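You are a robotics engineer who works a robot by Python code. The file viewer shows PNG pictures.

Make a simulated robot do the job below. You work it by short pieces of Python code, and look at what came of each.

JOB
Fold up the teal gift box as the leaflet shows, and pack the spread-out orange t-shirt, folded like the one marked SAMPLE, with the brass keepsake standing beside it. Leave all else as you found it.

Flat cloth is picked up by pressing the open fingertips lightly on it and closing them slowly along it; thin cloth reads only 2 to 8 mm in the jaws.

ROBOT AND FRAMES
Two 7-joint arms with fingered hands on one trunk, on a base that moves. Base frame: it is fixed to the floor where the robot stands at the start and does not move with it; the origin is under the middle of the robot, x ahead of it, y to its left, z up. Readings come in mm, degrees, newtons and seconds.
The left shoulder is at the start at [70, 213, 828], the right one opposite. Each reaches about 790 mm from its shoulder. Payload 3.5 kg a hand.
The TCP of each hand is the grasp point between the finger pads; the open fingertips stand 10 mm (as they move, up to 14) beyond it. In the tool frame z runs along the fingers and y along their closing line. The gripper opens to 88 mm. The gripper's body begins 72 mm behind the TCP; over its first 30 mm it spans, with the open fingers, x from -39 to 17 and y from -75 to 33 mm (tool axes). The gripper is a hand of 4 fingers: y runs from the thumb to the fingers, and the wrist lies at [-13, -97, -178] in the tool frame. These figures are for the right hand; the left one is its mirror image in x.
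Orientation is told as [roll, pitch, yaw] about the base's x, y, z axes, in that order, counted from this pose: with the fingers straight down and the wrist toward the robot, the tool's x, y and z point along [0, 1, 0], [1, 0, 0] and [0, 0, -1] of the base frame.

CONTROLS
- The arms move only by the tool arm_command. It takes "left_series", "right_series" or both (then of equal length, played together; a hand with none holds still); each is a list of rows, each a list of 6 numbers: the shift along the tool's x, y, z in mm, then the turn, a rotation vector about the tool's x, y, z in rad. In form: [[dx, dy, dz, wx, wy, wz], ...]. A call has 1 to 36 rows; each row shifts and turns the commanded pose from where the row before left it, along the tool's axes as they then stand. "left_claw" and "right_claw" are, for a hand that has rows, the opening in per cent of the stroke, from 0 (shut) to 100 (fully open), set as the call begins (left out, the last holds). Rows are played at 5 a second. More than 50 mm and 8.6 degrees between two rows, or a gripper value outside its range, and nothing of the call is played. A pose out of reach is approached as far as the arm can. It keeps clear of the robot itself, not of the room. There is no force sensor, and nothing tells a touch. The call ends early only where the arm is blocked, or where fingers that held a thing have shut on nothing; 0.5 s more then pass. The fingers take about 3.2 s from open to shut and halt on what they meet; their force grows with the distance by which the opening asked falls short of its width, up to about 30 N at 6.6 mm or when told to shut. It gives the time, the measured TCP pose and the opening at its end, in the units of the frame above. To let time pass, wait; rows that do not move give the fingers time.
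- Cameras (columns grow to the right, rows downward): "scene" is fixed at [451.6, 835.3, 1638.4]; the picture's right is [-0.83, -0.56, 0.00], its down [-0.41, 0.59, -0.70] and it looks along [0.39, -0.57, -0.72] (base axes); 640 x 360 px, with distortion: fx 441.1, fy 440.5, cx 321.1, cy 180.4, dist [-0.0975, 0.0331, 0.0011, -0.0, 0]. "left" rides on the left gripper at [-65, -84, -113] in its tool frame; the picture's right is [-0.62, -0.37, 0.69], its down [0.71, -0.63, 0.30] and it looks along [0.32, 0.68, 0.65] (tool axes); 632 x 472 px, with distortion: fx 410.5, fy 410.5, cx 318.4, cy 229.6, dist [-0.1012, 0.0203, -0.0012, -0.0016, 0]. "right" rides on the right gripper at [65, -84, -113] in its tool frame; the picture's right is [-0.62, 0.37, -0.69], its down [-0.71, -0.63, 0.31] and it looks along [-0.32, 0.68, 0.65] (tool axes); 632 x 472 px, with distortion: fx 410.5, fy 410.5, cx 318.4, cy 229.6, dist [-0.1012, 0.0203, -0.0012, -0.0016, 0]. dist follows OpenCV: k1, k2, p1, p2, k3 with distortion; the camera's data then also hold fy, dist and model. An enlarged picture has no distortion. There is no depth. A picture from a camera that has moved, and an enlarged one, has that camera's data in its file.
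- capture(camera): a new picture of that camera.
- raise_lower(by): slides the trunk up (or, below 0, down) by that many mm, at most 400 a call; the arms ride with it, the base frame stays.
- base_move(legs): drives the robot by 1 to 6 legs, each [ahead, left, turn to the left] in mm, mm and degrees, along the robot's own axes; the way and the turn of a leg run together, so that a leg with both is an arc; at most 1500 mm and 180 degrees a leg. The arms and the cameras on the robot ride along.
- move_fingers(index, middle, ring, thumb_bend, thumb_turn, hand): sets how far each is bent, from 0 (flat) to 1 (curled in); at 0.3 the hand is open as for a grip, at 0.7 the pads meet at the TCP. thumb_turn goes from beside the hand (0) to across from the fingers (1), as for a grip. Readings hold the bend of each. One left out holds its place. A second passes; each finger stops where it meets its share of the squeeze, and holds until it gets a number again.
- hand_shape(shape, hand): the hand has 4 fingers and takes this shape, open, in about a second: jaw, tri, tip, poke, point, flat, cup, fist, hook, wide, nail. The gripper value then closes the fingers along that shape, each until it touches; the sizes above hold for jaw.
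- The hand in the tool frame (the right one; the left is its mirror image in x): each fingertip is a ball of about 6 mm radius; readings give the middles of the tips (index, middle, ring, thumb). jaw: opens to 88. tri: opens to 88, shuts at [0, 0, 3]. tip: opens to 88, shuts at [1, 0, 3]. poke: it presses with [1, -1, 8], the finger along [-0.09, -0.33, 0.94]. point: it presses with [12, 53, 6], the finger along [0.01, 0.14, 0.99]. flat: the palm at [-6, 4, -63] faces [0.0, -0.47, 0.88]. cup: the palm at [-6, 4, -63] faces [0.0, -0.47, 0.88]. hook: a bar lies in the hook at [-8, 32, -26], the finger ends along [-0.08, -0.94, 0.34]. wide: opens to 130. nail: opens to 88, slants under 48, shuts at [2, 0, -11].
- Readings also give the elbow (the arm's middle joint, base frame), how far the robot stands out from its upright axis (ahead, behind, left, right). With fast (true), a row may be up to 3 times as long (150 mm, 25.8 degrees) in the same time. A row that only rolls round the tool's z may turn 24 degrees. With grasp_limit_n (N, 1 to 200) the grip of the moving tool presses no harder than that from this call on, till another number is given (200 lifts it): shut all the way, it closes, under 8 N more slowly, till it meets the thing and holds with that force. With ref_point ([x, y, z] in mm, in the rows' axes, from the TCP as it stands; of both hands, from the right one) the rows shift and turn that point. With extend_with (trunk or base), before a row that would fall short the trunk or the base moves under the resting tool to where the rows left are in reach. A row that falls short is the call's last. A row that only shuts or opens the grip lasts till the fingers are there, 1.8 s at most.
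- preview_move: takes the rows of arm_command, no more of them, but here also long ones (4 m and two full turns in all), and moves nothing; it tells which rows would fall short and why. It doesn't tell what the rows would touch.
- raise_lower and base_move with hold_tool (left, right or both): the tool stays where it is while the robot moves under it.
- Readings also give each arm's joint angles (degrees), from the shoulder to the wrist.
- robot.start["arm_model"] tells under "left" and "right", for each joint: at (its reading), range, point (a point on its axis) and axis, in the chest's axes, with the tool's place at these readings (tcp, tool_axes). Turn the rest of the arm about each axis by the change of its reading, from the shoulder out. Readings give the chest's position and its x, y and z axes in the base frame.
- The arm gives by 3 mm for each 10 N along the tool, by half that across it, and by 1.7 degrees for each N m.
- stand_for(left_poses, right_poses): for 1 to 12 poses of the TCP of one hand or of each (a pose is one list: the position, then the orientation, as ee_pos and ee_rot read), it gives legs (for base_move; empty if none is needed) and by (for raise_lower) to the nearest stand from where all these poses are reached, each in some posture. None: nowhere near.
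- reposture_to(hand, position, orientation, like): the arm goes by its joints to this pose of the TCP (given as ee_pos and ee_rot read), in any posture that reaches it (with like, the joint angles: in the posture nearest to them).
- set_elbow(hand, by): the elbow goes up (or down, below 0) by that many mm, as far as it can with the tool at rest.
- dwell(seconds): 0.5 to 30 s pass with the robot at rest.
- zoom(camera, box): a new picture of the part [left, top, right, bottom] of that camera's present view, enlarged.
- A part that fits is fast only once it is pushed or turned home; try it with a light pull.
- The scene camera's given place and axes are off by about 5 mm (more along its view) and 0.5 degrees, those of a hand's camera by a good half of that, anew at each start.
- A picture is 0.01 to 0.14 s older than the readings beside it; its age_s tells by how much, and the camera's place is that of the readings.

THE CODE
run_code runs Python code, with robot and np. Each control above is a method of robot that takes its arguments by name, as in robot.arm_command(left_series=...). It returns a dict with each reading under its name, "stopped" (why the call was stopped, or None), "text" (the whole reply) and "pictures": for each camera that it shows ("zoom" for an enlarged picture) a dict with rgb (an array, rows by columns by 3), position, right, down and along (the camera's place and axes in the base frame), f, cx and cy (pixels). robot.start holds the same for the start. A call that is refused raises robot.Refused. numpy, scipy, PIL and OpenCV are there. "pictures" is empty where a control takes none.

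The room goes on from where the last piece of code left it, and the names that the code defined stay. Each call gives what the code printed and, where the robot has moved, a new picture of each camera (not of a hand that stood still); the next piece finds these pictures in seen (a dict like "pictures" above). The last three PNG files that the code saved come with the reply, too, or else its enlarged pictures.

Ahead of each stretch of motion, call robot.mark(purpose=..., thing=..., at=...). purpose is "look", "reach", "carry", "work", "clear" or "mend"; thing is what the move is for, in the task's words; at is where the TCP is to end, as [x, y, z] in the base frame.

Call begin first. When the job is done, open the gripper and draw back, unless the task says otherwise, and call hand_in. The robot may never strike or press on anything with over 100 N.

Request:
begin()

```text
The code runs in /workdir/runs/start0.
t: 0.0
left_ee_pos: [441.9, 155.5, 980.5]
left_ee_rot: [0.3, 0.5, 0.0]
left_finger_gap: 87.7
left_shape: jaw
left_bend: [0.3, 0.3, 0.3, 0.3, 0.97]
left_fingertips: [[-4.8, 49.1, 2.1], [8.9, 49.9, 3.0], [22.9, 50.0, -1.0], [-0.1, -50.3, 0.7]]
left_joint angles: [169.6, 21.3, 55.3, 87.6, 76.1, -39.9, -31.3]
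left_elbow: [138.1, 298.1, 1104.1]
right_ee_pos: [488.1, -277.6, 944.8]
right_ee_rot: [0.2, -0.3, -0.1]
right_finger_gap: 87.7
right_shape: jaw
right_bend: [0.3, 0.3, 0.3, 0.3, 0.97]
right_fingertips: [[5.4, 49.3, 2.4], [-8.6, 49.4, 2.8], [-22.6, 50.2, -0.7], [-0.3, -50.3, 0.1]]
right_joint angles: [163.0, -17.0, -53.8, 87.3, -67.4, -34.8, 23.9]
right_elbow: [171.1, -149.0, 1100.0]
trunk travel left (down, up): [-391.0, 449.0]
robot x, y, heading: [2.3, -1.7, 0.0]
stands out: [550.0, 260.0, 370.0, 360.0]
chest position: [2.0, 0.1, 828.0]
chest axes: [[1.0, 0.0, -0.0023], [0.0, 1.0, -0.0001], [0.0023, 0.0001, 1.0]]
at 0 s; pictures: scene, right, left
```

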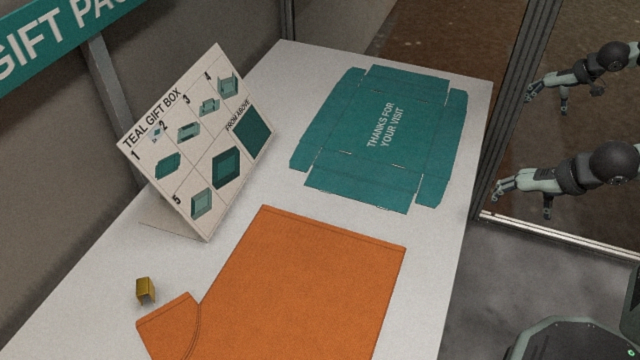

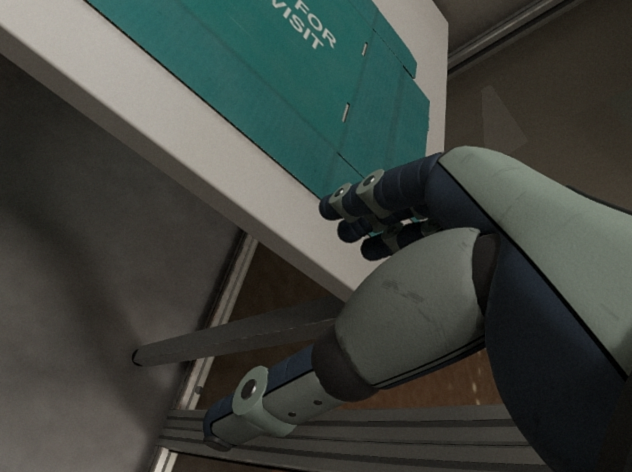

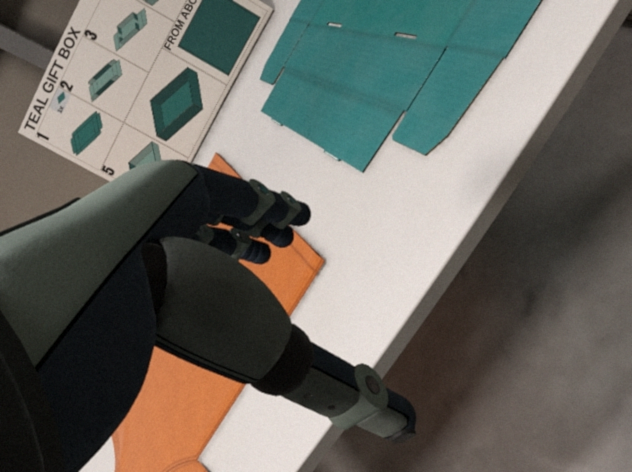

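```python
import numpy as np, cv2
from PIL import Image
print(robot.start.keys())
for k,v in robot.start.items():
    if k not in('pictures',): print(k, v if k!='text' else '')
for c,p in robot.start['pictures'].items():
    print(c,{k:v for k,v in p.items() if k!='rgb'})
z=robot.zoom(camera='scene',box=[105,35,285,245])
print({k:v for k,v in z['pictures']['zoom'].items() if k!='rgb'}, z['pictures']['zoom']['rgb'].shape)
z=robot.zoom(camera='scene',box=[270,50,490,230])
z=robot.zoom(camera='left',box=[10,0,280,190])
```

```text
dict_keys(['stopped', 'text', 't', 'left_ee_pos', 'left_ee_rot', 'left_finger_gap', 'left_shape', 'left_bend', 'left_fingertips', 'left_joint angles', 'left_elbow', 'right_ee_pos', 'right_ee_rot', 'right_finger_gap', 'right_shape', 'right_bend', 'right_fingertips', 'right_joint angles', 'right_elbow', 'trunk travel left (down, up)', 'robot x, y, heading', 'stands out', 'chest position', 'chest axes', 'pictures', 'arm_model'])
stopped None
text 
t 0.0
left_ee_pos [441.9, 155.5, 980.5]
left_ee_rot [0.3, 0.5, 0.0]
left_finger_gap 87.7
left_shape jaw
left_bend [0.3, 0.3, 0.3, 0.3, 0.97]
left_fingertips [[-4.8, 49.1, 2.1], [8.9, 49.9, 3.0], [22.9, 50.0, -1.0], [-0.1, -50.3, 0.7]]
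left_joint angles [169.6, 21.3, 55.3, 87.6, 76.1, -39.9, -31.3]
left_elbow [138.1, 298.1, 1104.1]
right_ee_pos [488.1, -277.6, 944.8]
right_ee_rot [0.2, -0.3, -0.1]
right_finger_gap 87.7
right_shape jaw
right_bend [0.3, 0.3, 0.3, 0.3, 0.97]
right_fingertips [[5.4, 49.3, 2.4], [-8.6, 49.4, 2.8], [-22.6, 50.2, -0.7], [-0.3, -50.3, 0.1]]
right_joint angles [163.0, -17.0, -53.8, 87.3, -67.4, -34.8, 23.9]
right_elbow [171.1, -149.0, 1100.0]
trunk travel left (down, up) [-391.0, 449.0]
robot x, y, heading [2.3, -1.7, 0.0]
stands out [550.0, 260.0, 370.0, 360.0]
chest position [2.0, 0.1, 828.0]
chest axes [[1.0, 0.0, -0.0023], [0.0, 1.0, -0.0001], [0.0023, 0.0001, 1.0]]
arm_model {'left': {'at': [169.55, 21.28, 55.31, 87.62, 76.1, -39.91, -31.33], 'range': [[-66.0, 170.0], [-23.0, 147.0], [-147.0, 147.0], [2.0, 144.0], [-84.0, 84.0], [-115.0, 115.0], [-172.0, 172.0]], 'point': [[68.1, 145.3, 0.3], [68.1, 212.8, 0.3], [82.9, 244.9, 81.5], [135.1, 297.7, 276.4], [276.5, 142.8, 353.5], [341.5, 167.0, 332.9], [374.4, 167.2, 288.8]], 'axis': [[0.0, -1.0, -0.0001], [-0.9838, 0.0, 0.1791], [-0.1669, -0.3629, -0.9168], [0.772, 0.5303, -0.3504], [0.1413, 0.3943, 0.908], [0.4162, -0.8559, 0.3069], [-0.5983, -0.0036, 0.8012]], 'slides': [False, False, False, False, False, False, False], 'tcp': [437.6, 155.2, 154.6], 'tool_axes': [[0.0006, 1.0, 0.0049], [1.0, -0.0006, -0.0044], [-0.0044, 0.0049, -1.0]]}, 'right': {'at': [162.96, -16.97, -53.82, 87.3, -67.41, -34.75, 23.86], 'range': [[-66.0, 170.0], [-23.0, 147.0], [-147.0, 147.0], [2.0, 144.0], [-84.0, 84.0], [-115.0, 115.0], [-172.0, 172.0]], 'point': [[68.1, -145.5, 0.3], [68.1, -213.0, 0.3], [92.8, -187.1, 81.3], [168.5, -149.2, 271.9], [318.8, -307.5, 319.7], [384.9, -290.9, 295.7], [418.5, -290.8, 252.1]], 'axis': [[0.0, -1.0, -0.0001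], [0.9568, 0.0, -0.2908], [0.2782, 0.2918, 0.9151], [0.7221, 0.5647, -0.3995], [-0.248, -0.3278, -0.9116], [0.3188, -0.9162, 0.2427], [0.6102, 0.0024, -0.7922]], 'slides': [False, False, False, False, False, False, False], 'tcp': [483.7, -277.7, 119.0], 'tool_axes': [[0.0019, 1.0, 0.0045], [0.9999, -0.0019, 0.0106], [0.0106, 0.0045, -0.9999]]}}
scene {'position': array([ 451.6,  835.3, 1638.4]), 'right': array([-0.8259, -0.5638,  0.    ]), 'down': array([-0.4052,  0.5936, -0.6953]), 'along': array([ 0.392 , -0.5743, -0.7187]), 'f': 441.1, 'cx': 321.1, 'cy': 180.4, 'fy': 440.5, 'dist': array([-0.0975,  0.0331,  0.0011, -0.    ,  0.    ]), 'model': 'radial', 'age_s': 0.042}
right {'position': array([ 403.1, -213.2, 1058.9]), 'right': array([ 0.362 , -0.6248,  0.6919]), 'down': array([-0.6297, -0.7112, -0.3128]), 'along': array([ 0.6874, -0.3225, -0.6508]), 'f': 410.5, 'cx': 318.4, 'cy': 229.6, 'fy': 410.5, 'dist': array([-0.1012,  0.0203, -0.0012, -0.0016,  0.    ]), 'model': 'radial', 'age_s': 0.027}
left {'position': array([ 358.5,   89. , 1094.2]), 'right': array([-0.3746, -0.6156, -0.6933]), 'down': array([-0.6319,  0.7168, -0.295 ]), 'along': array([ 0.6786,  0.3276, -0.6575]), 'f': 410.5, 'cx': 318.4, 'cy': 229.6, 'fy': 410.5, 'dist': array([-0.1012,  0.0203, -0.0012, -0.0016,  0.    ]), 'model': 'radial', 'age_s': 0.029}
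{'position': array([ 451.6,  835.3, 1638.4]), 'right': array([-0.8259, -0.5638,  0.    ]), 'down': array([-0.4052,  0.5936, -0.6953]), 'along': array([ 0.392 , -0.5743, -0.7187]), 'f': 729.2, 'cx': 534.4, 'cy': 248.9, 'age_s': 0.042} (358, 640, 3)
at 0 s; pictures: 002_zoom.png, 003_zoom.png, 004_zoom.png
```

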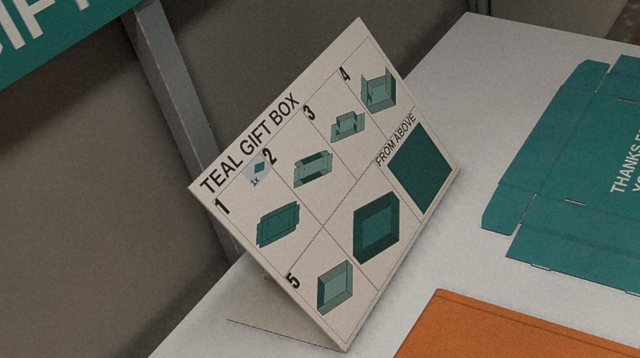

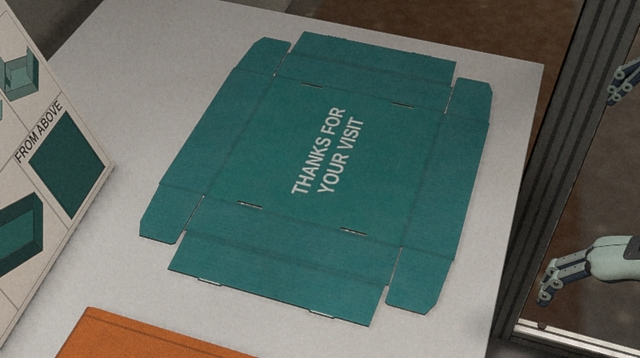

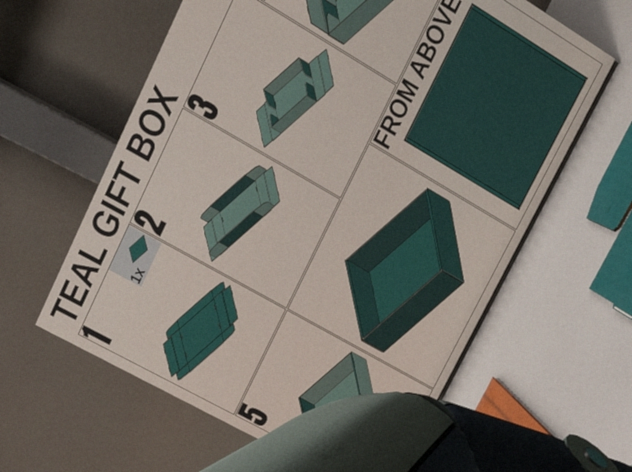

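```python
def Z(cam,box):
    return robot.zoom(camera=cam,box=box)['pictures']['zoom']
ims=[]
for b in ([70,55,140,115],[100,12,170,72],[140,-0,200,45],[60,100,130,160]):
    p=Z('left',b); print(p['f'],p['rgb'].shape); ims.append(np.rot90(p['rgb'],-1))
Image.fromarray(np.hstack(ims[:2])).save('a.png')
ims=[]
for b in ([190,58,250,110],[170,85,230,130],[175,175,235,225],[195,135,255,195]):
    p=Z('scene',b); print(p['f'],p['rgb'].shape); ims.append(p['rgb'])
Image.fromarray(np.vstack([np.hstack(ims[:2]),np.hstack(ims[2:])])).save('b.png')
```

```text
2924.8 (472, 632, 3)
2865.9 (472, 632, 3)
3793.9 (472, 632, 3)
3003.1 (472, 632, 3)
2935.3 (358, 640, 3)
3408.2 (358, 640, 3)
3124.6 (358, 640, 3)
2606.9 (358, 640, 3)
at 0 s; pictures: a.png, b.png
```

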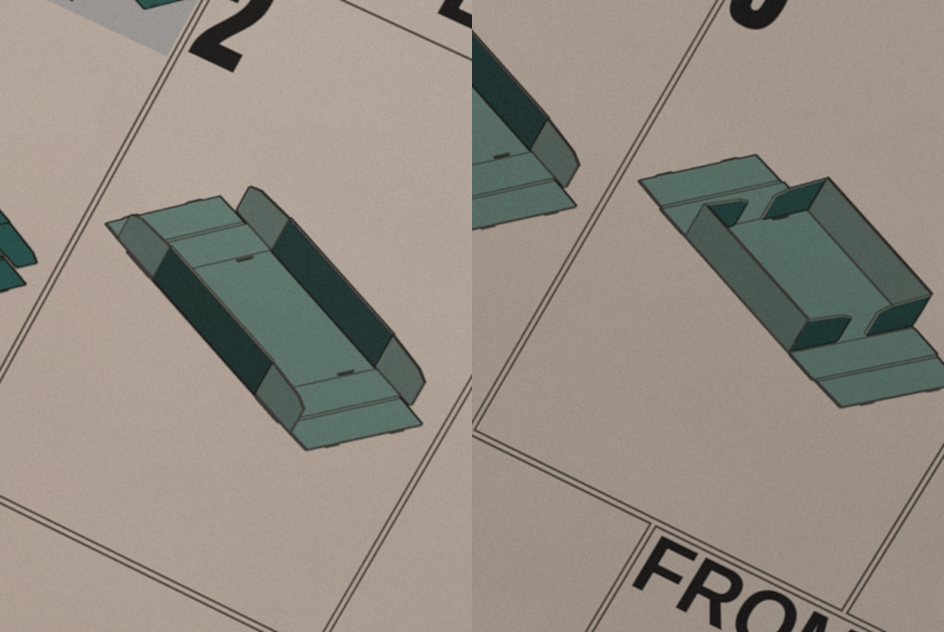

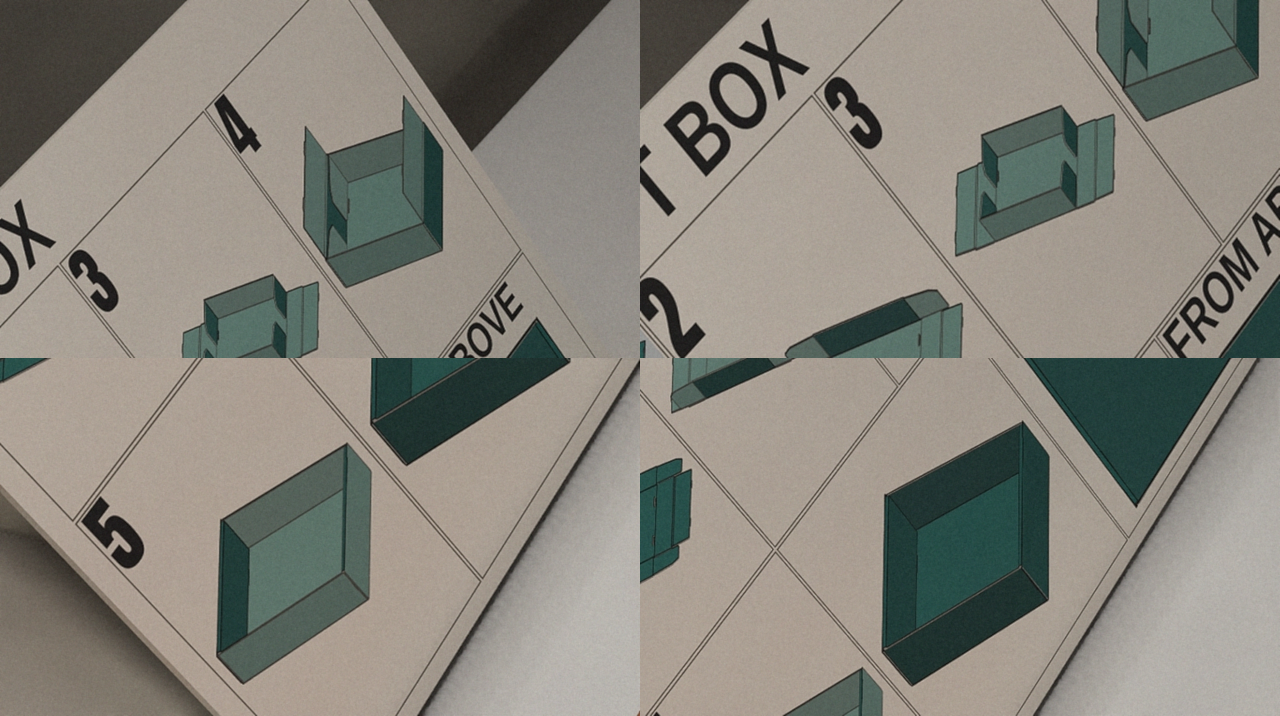

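```python
from scipy.spatial.transform import Rotation as Rot
def ray(p,u,v):
    f=p['f']; fy=p.get('fy',f)
    if 'dist' in p and p['dist'] is not None:
        K=np.array([[f,0,p['cx']],[0,fy,p['cy']],[0,0,1.]])
        x,y=cv2.undistortPointsIter(np.array([[[u,v]]],float),K,np.array(p['dist'],float),None,None,(3,50,1e-9))[0,0]
    else:
        x=(u-p['cx'])/f; y=(v-p['cy'])/fy
    d=x*np.array(p['right'])+y*np.array(p['down'])+np.array(p['along'])
    return np.array(p['position'],float), d/np.linalg.norm(d)
def onz(p,u,v,z):
    o,d=ray(p,u,v); return o+d*(z-o[2])/d[2]
def proj(p,P):
    P=np.atleast_2d(np.array(P,float))-np.array(p['position'])
    M=np.array([p['right'],p['down'],p['along']],float)
    c=P@np.linalg.inv(M)
    x=c[:,0]/c[:,2]; y=c[:,1]/c[:,2]
    if 'dist' in p and p['dist'] is not None:
        k1,k2,p1,p2,k3=p['dist']; r2=x*x+y*y; s=1+k1*r2+k2*r2*r2+k3*r2**3
        x,y=x*s+2*p1*x*y+p2*(r2+2*x*x), y*s+p1*(r2+2*y*y)+2*p2*x*y
    out=np.c_[x*p['f']+p['cx'],y*p.get('fy',p['f'])+p['cy']]
    out[c[:,2]<=1]=-1e4
    return out
def tri(obs):
    A=np.zeros((3,3));b=np.zeros(3);R=[]
    for p,u,v in obs:
        o,d=ray(p,u,v); M=np.eye(3)-np.outer(d,d); A+=M;b+=M@o;R.append((o,M))
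    X=np.linalg.solve(A,b)
    return X.round(1),[round(float(np.linalg.norm(M@(X-o))),1) for o,M in R]
def ortho(p,z,x0,x1,y0,y1,s=2.0,grid=50):
    # top view: up=+x, left=+y
    xs=np.arange(x1,x0,-1/s); ys=np.arange(y1,y0,-1/s)
    X,Y=np.meshgrid(xs,ys,indexing='ij')
    uv=proj(p,np.c_[X.ravel(),Y.ravel(),np.full(X.size,z)]).astype(np.float32)
    im=cv2.remap(p['rgb'],uv[:,0].reshape(X.shape),uv[:,1].reshape(X.shape),cv2.INTER_CUBIC).copy()
    if grid:
        for x in np.arange(np.ceil(x0/grid)*grid,x1,grid):
            r=int(round((x1-x)*s)); cv2.line(im,(0,r),(8,r),(255,255,0),1); cv2.putText(im,str(int(x)),(9,r+4),0,0.4,(255,255,0),1)
            for y in np.arange(np.ceil(y0/grid)*grid,y1,grid):
                c=int(round((y1-y)*s)); cv2.drawMarker(im,(c,r),(255,255,0),cv2.MARKER_CROSS,5,1)
        for y in np.arange(np.ceil(y0/grid)*grid,y1,grid):
            c=int(round((y1-y)*s)); cv2.putText(im,str(int(y)),(c-12,12),0,0.4,(255,255,0),1)
    return im
def save(im,n): Image.fromarray(np.ascontiguousarray(im)).save(n)
S0=robot.start['pictures']
zs=Z('scene',[280,140,460,225]); zl=Z('left',[250,0,550,180]); zr=Z('right',[250,0,460,210])
save(zs['rgb'],'a.png');save(zl['rgb'],'b.png');save(zr['rgb'],'c.png')
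```

```text
at 0 s; pictures: a.png, b.png, c.png
```

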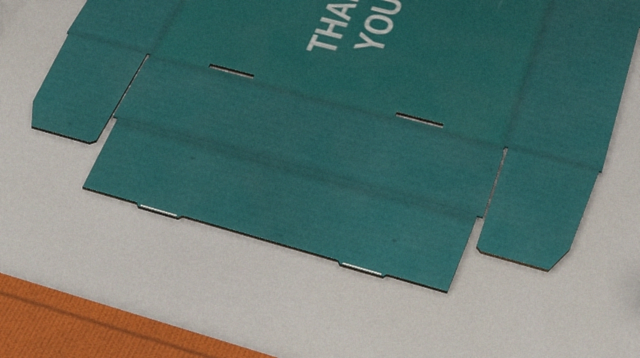

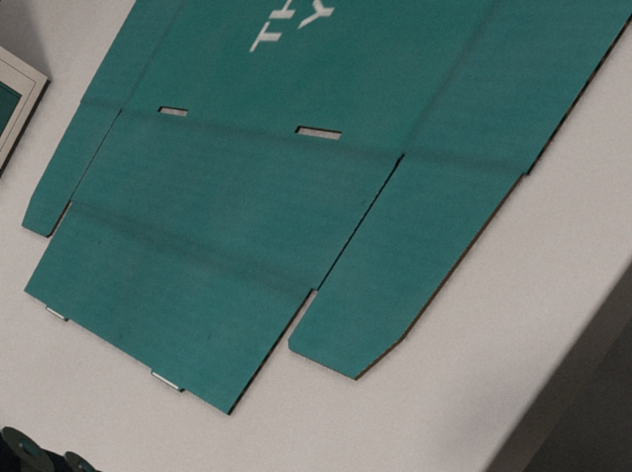

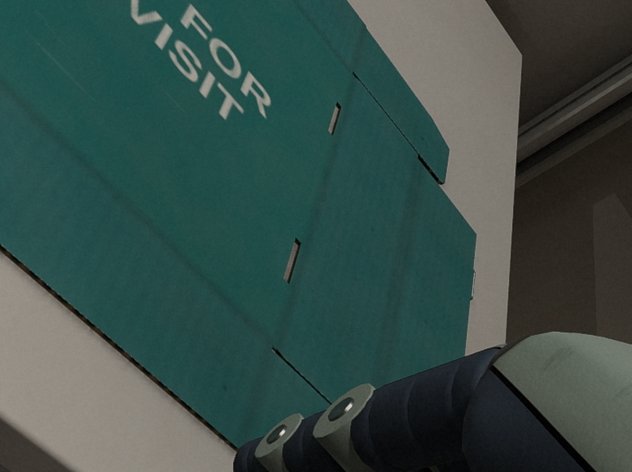

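```python
for a,b in [((83,187),(25,290)),((446,290),(228,413)),((549,269),(356,377)),((505,148),(403,155)),((149,55),(121,111)),((231,71),(173,111)),((420,120),(318,133)),((32,126),(23,225))]:
    print(tri([(zs,*a),(zl,*b)]))
zs2=Z('scene',[330,55,480,125]); save(zs2['rgb'],'a.png')
```

```text
(array([931. , 213.1, 803.6]), [5.7, 5.7])
(array([664.6, 153.3, 808.9]), [4.4, 4.4])
(array([613.3,  98.3, 812.1]), [4.2, 4.2])
(array([689.3,   8.4, 810.1]), [6.6, 6.6])
(array([970.9,  69.3, 804.4]), [8.1, 8.1])
(array([906.3,  48.9, 805. ]), [8.1, 8.1])
(array([755.8,  17.5, 809. ]), [7.5, 7.5])
(array([1000.8,  183.7,  802.7]), [6.8, 6.8])
at 0 s; pictures: a.png
```

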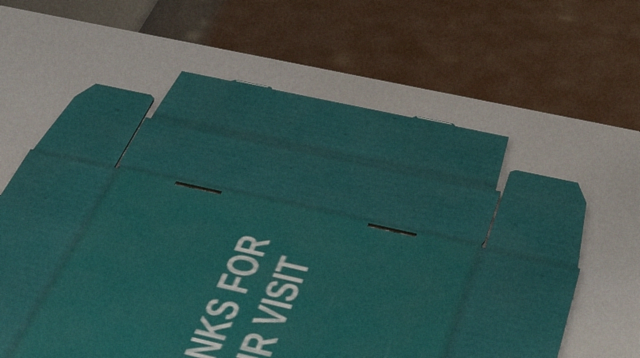

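```python
save(ortho(S0['scene'],805,450,1400,-600,1000,0.8,100),'a.png')
save(ortho(S0['left'],805,500,1200,-500,800,1.0,100),'b.png')
save(ortho(S0['right'],805,500,1200,-700,300,1.0,100),'c.png')
for a,b in [((198,187),(335,118)),((392,229),(292,262)),((183,72),(476,234)),((485,245),(274,348)),((117,167),(354,74))]:
    print(tri([(zs2,*a),(zr,*b)]))
```

```text
(array([ 976.6, -256.3,  816.8]), [1.1, 1.1])
(array([ 829.1, -290.9,  815.5]), [2.1, 2.1])
(array([1068.5, -394.7,  817.3]), [0.9, 0.9])
(array([ 762.4, -308.9,  817.3]), [2.2, 2.2])
(array([1043.1, -245.8,  816.6]), [0.4, 0.4])
at 0 s; pictures: a.png, b.png, c.png
```

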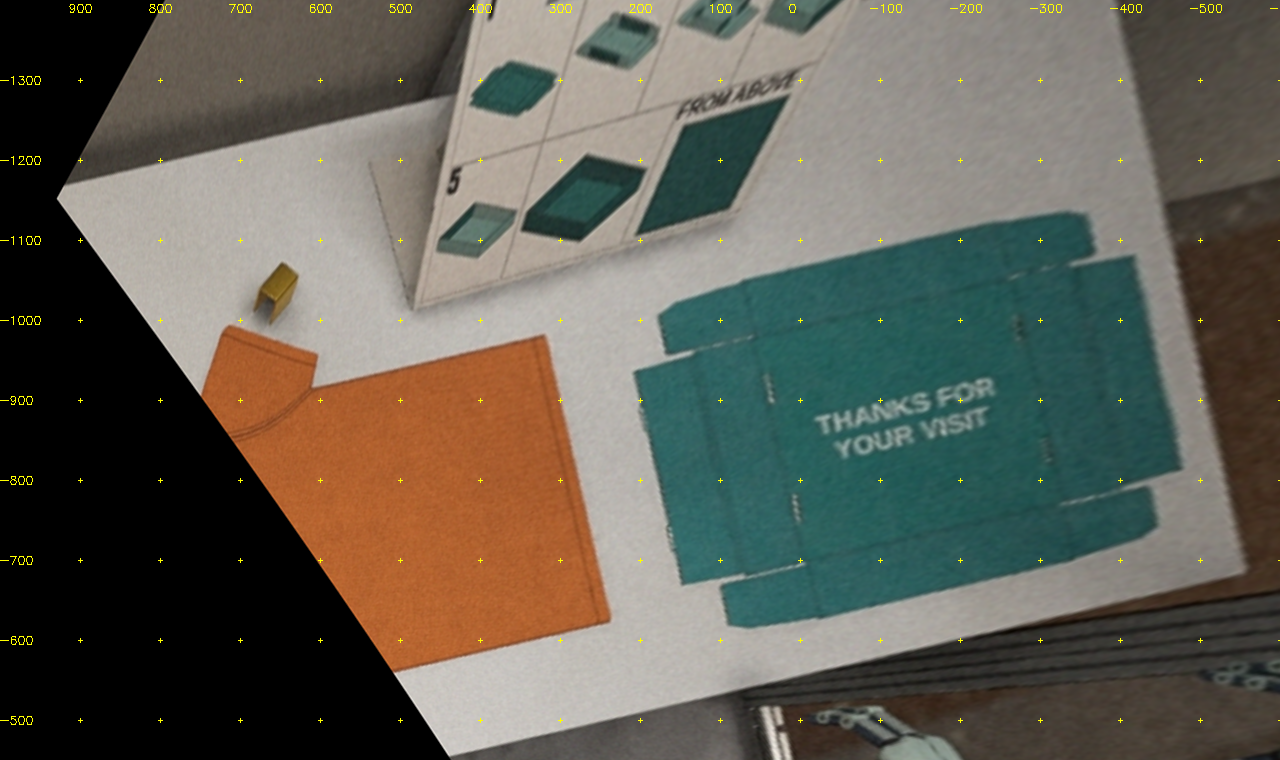

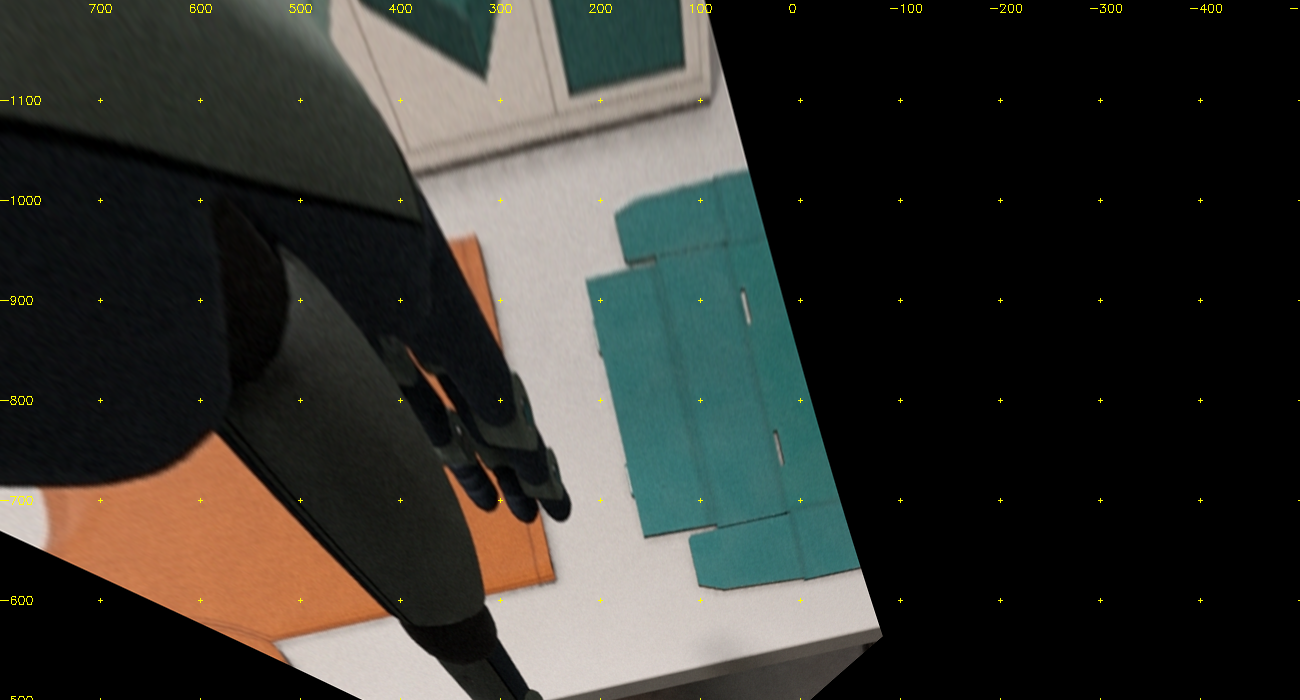

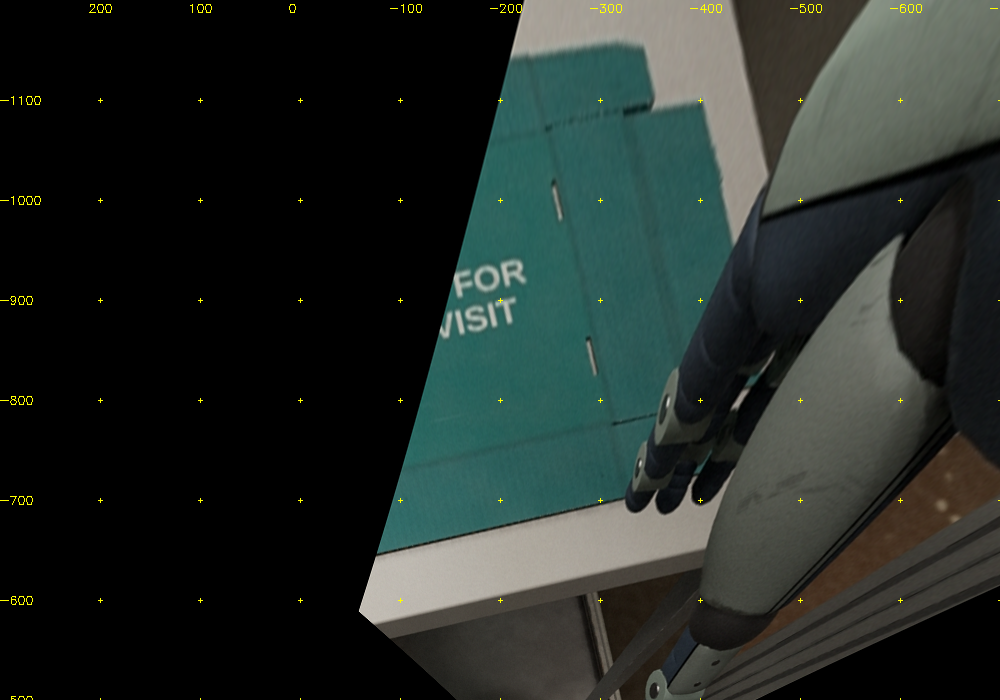

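```python
a=Z('left',[380,90,480,165]); b=Z('left',[440,30,540,105]); c=Z('left',[250,50,330,130]); d=Z('left',[310,120,390,180])
save(np.vstack([np.hstack([a['rgb'],b['rgb']]),np.hstack([c['rgb'],d['rgb']])]),'a.png')
a=Z('scene',[115,265,185,315]); b=Z('scene',[390,170,460,220]); c=Z('scene',[280,145,350,195]); d=Z('scene',[420,75,490,125])
save(np.vstack([np.hstack([a['rgb'],b['rgb']]),np.hstack([c['rgb'],d['rgb']])]),'b.png')
a=Z('right',[80,0,240,120]); b=Z('right',[230,110,350,210]); c=Z('right',[370,20,450,110]); d=Z('right',[320,30,400,130])
save(np.vstack([np.hstack([a['rgb'],b['rgb']]),np.hstack([c['rgb'],d['rgb']])]),'c.png')
```

```text
at 0 s; pictures: a.png, b.png, c.png
```

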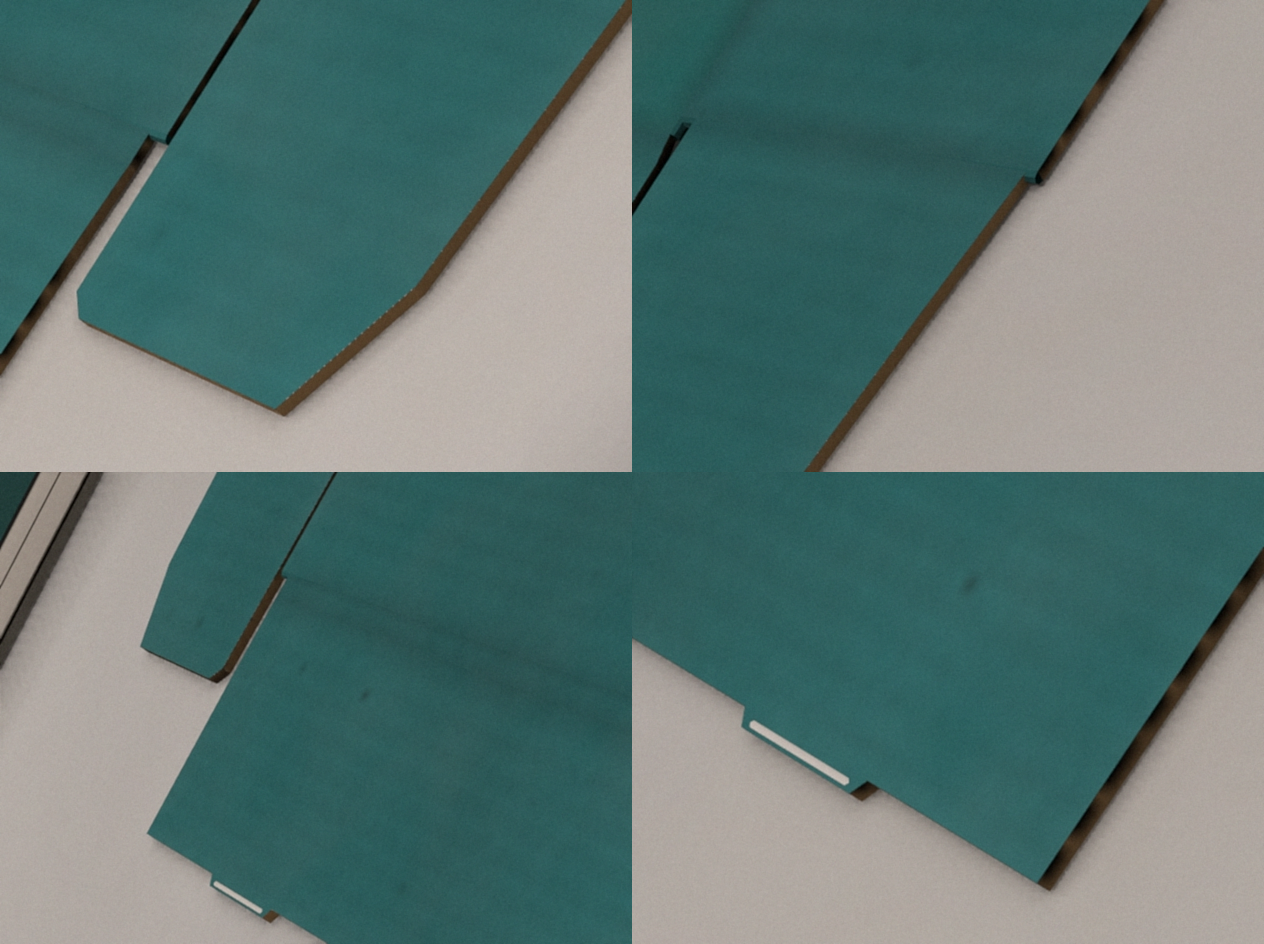

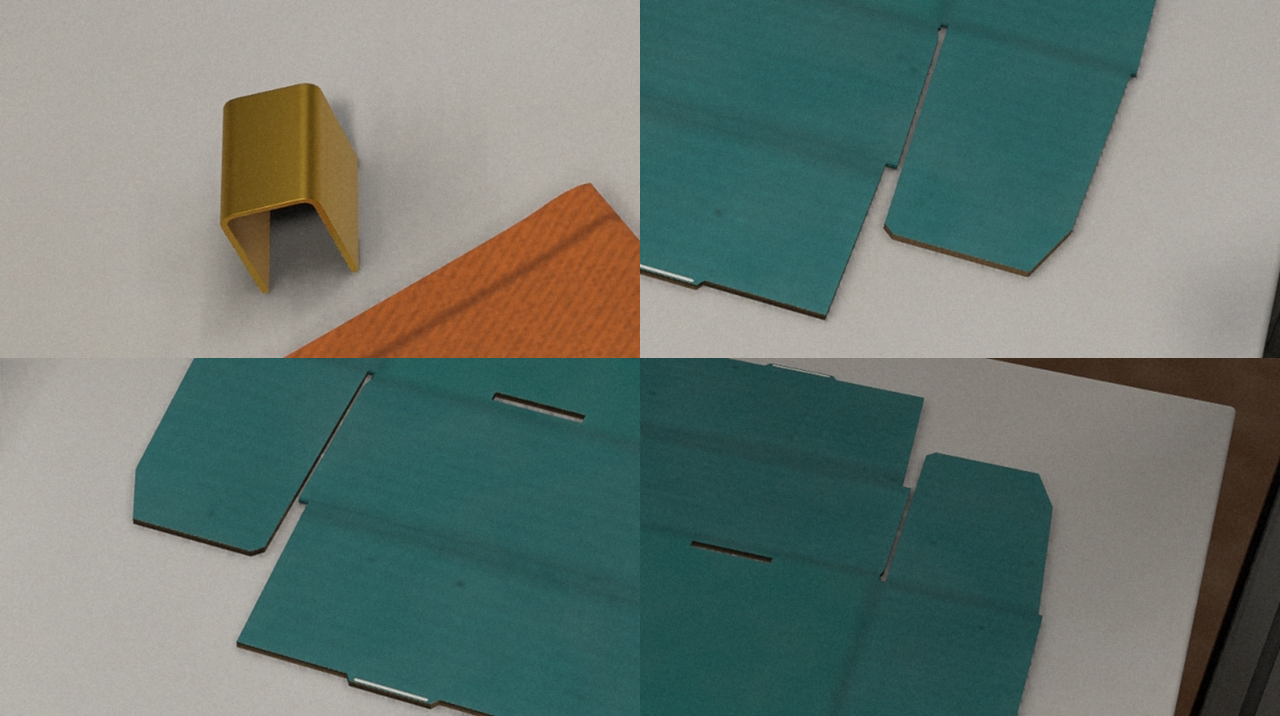

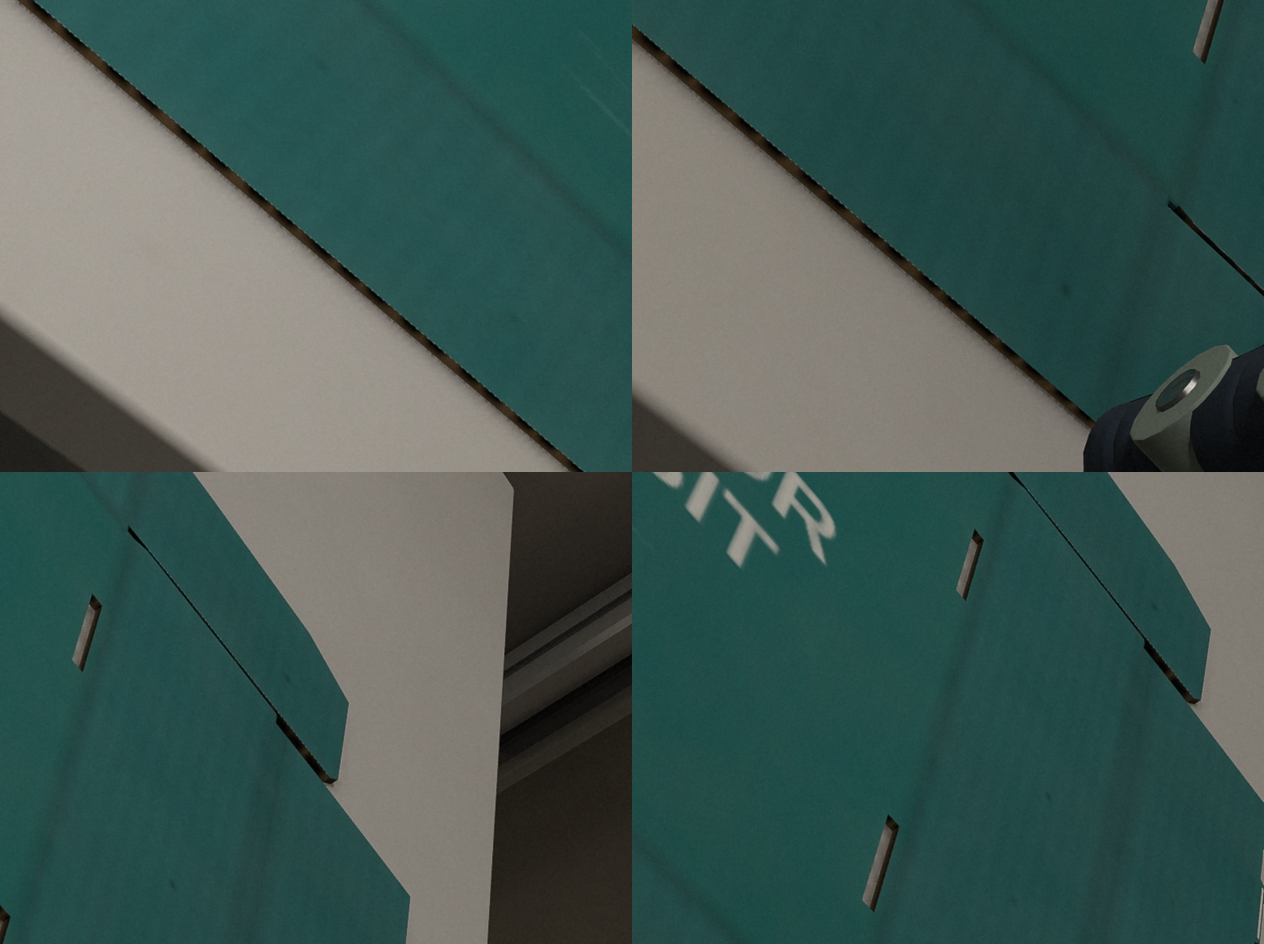

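```python
import datetime
a=Z('left',[340,350,450,460]); b=Z('left',[210,170,330,280]); c=Z('right',[180,370,290,465]); d=Z('right',[305,160,425,275])
save(np.vstack([np.hstack([a['rgb'],b['rgb']]),np.hstack([c['rgb'],d['rgb']])]),'a.png')
a=Z('scene',[480,140,640,235]); b=Z('scene',[500,30,640,125]); c=Z('scene',[480,250,640,360]); d=Z('scene',[480,165,560,225])
save(np.vstack([np.hstack([a['rgb'],b['rgb']]),np.hstack([c['rgb'],d['rgb']])]),'b.png')
for uv in [(505,358),(515,340),(553,318),(600,325),(625,255),(612,310)]:
    print(uv,[onz(S0['scene'],*uv,z).round() for z in (150,300,450)])
```

```text
(505, 358) [array([258.,  -7., 150.]), array([277.,  78., 300.]), array([297., 163., 450.])]
(515, 340) [array([249., -91., 150.]), array([270.,   3., 300.]), array([290.,  96., 450.])]
(553, 318) [array([ 155., -253.,  150.]), array([ 185., -143.,  300.]), array([215., -33., 450.])]
(600, 325) [array([  -3., -321.,  150.]), array([  42., -205.,  300.]), array([ 88., -88., 450.])]
(625, 255) [array([ -33., -714.,  150.]), array([  15., -558.,  300.]), array([  64., -401.,  450.])]
(612, 310) [array([ -31., -412.,  150.]), array([  18., -286.,  300.]), array([  66., -160.,  450.])]
at 0 s; pictures: a.png, b.png
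```

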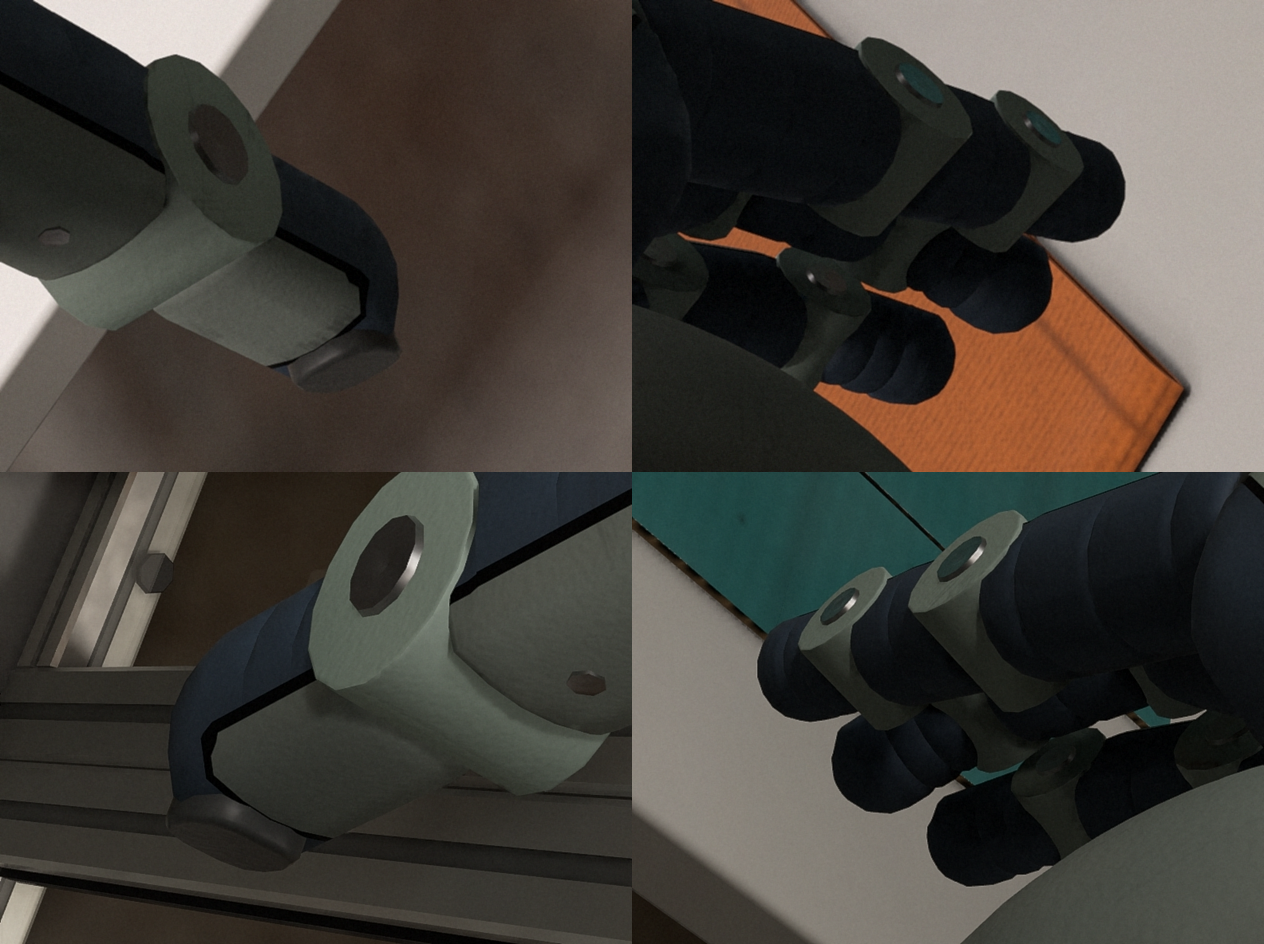

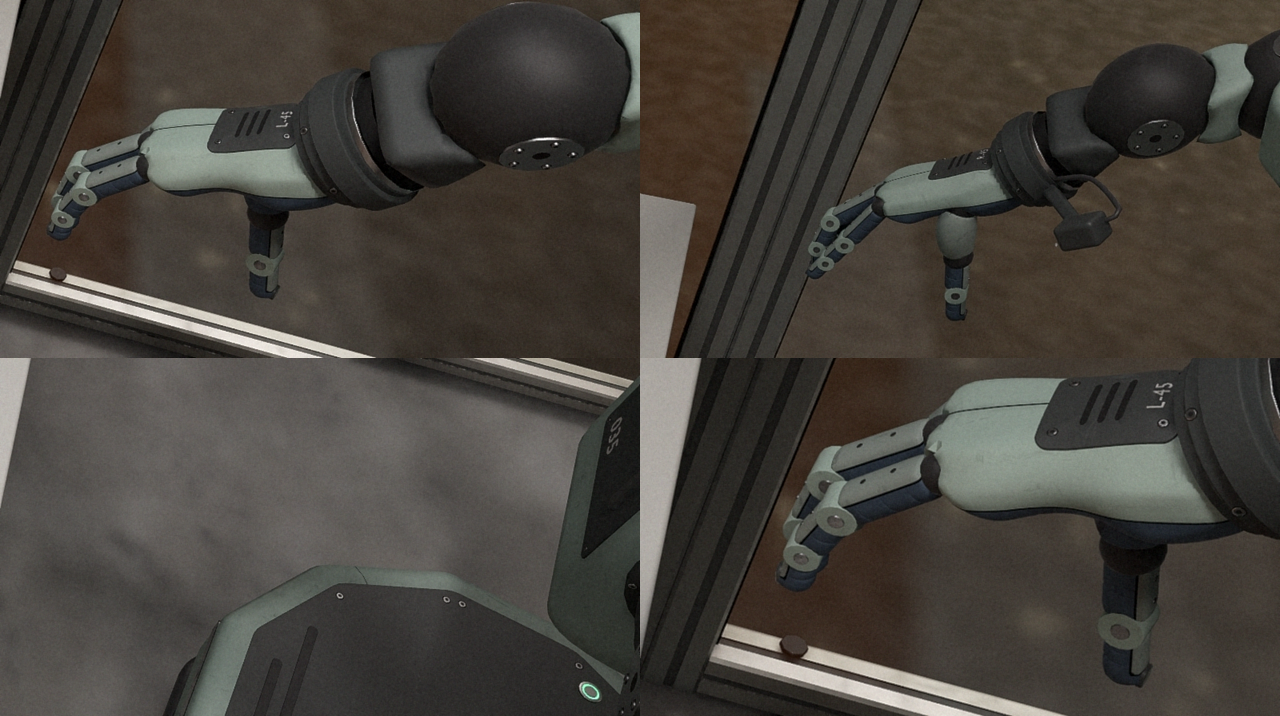

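```python
TH=np.radians(13.0)
def RZ(a): return np.array([[np.cos(a),-np.sin(a),0],[np.sin(a),np.cos(a),0],[0,0,1.]])
def orthoF(ps,O,th,z,u0,u1,v0,v1,s=2.0,grid=50,col=(255,255,0)):
    # top view in a frame with origin O(xy), heading th; several pictures merged
    us=np.arange(u1,u0,-1/s); vs=np.arange(v1,v0,-1/s)
    U,V=np.meshgrid(us,vs,indexing='ij')
    P=np.c_[U.ravel(),V.ravel(),np.zeros(U.size)]@RZ(th).T+np.array([O[0],O[1],z])
    im=np.zeros(U.shape+(3,),np.uint8)
    for p in (ps if isinstance(ps,list) else [ps]):
        uv=proj(p,P).astype(np.float32); h,w=p['rgb'].shape[:2]
        ok=((uv[:,0]>1)&(uv[:,0]<w-2)&(uv[:,1]>1)&(uv[:,1]<h-2)).reshape(U.shape)
        t=cv2.remap(p['rgb'],uv[:,0].reshape(U.shape),uv[:,1].reshape(U.shape),cv2.INTER_CUBIC); im[ok]=t[ok]
    if grid:
        for x in np.arange(np.ceil(u0/grid)*grid,u1,grid):
            r=int(round((u1-x)*s)); cv2.putText(im,str(int(x)),(2,r+4),0,0.4,col,1)
            for y in np.arange(np.ceil(v0/grid)*grid,v1,grid):
                c=int(round((v1-y)*s)); cv2.drawMarker(im,(c,r),col,cv2.MARKER_CROSS,5,1)
        for y in np.arange(np.ceil(v0/grid)*grid,v1,grid):
            c=int(round((v1-y)*s)); cv2.putText(im,str(int(y)),(c-12,12),0,0.4,col,1)
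    return im
tiles=[Z('scene',[x,y,x+120,y+67]) for x in (270,380) for y in (45,105,160)]
SC0=[S0['scene']]+tiles
save(orthoF(SC0,(868,-130),TH,812,-310,260,-420,380,1.8),'a.png')
print('leg',onz(S0['right'],135,357,0))
for uv in [(165,450),(200,385),(245,235)]: print(onz(S0['right'],*uv,0))
for uv in [(480,215),(640,258)]: print(onz(S0['scene'],*uv,30))
```

```text
leg [ 719.60556921 -473.6679003     0.        ]
[ 589.26530915 -675.39829067    0.        ]
[ 768.22088725 -662.40760287    0.        ]
[1238.01482065 -512.15598475    0.        ]
[ 573.08301084 -687.85004813   30.        ]
[-135.26615283 -860.29409175   30.        ]
at 0 s; pictures: a.png
```

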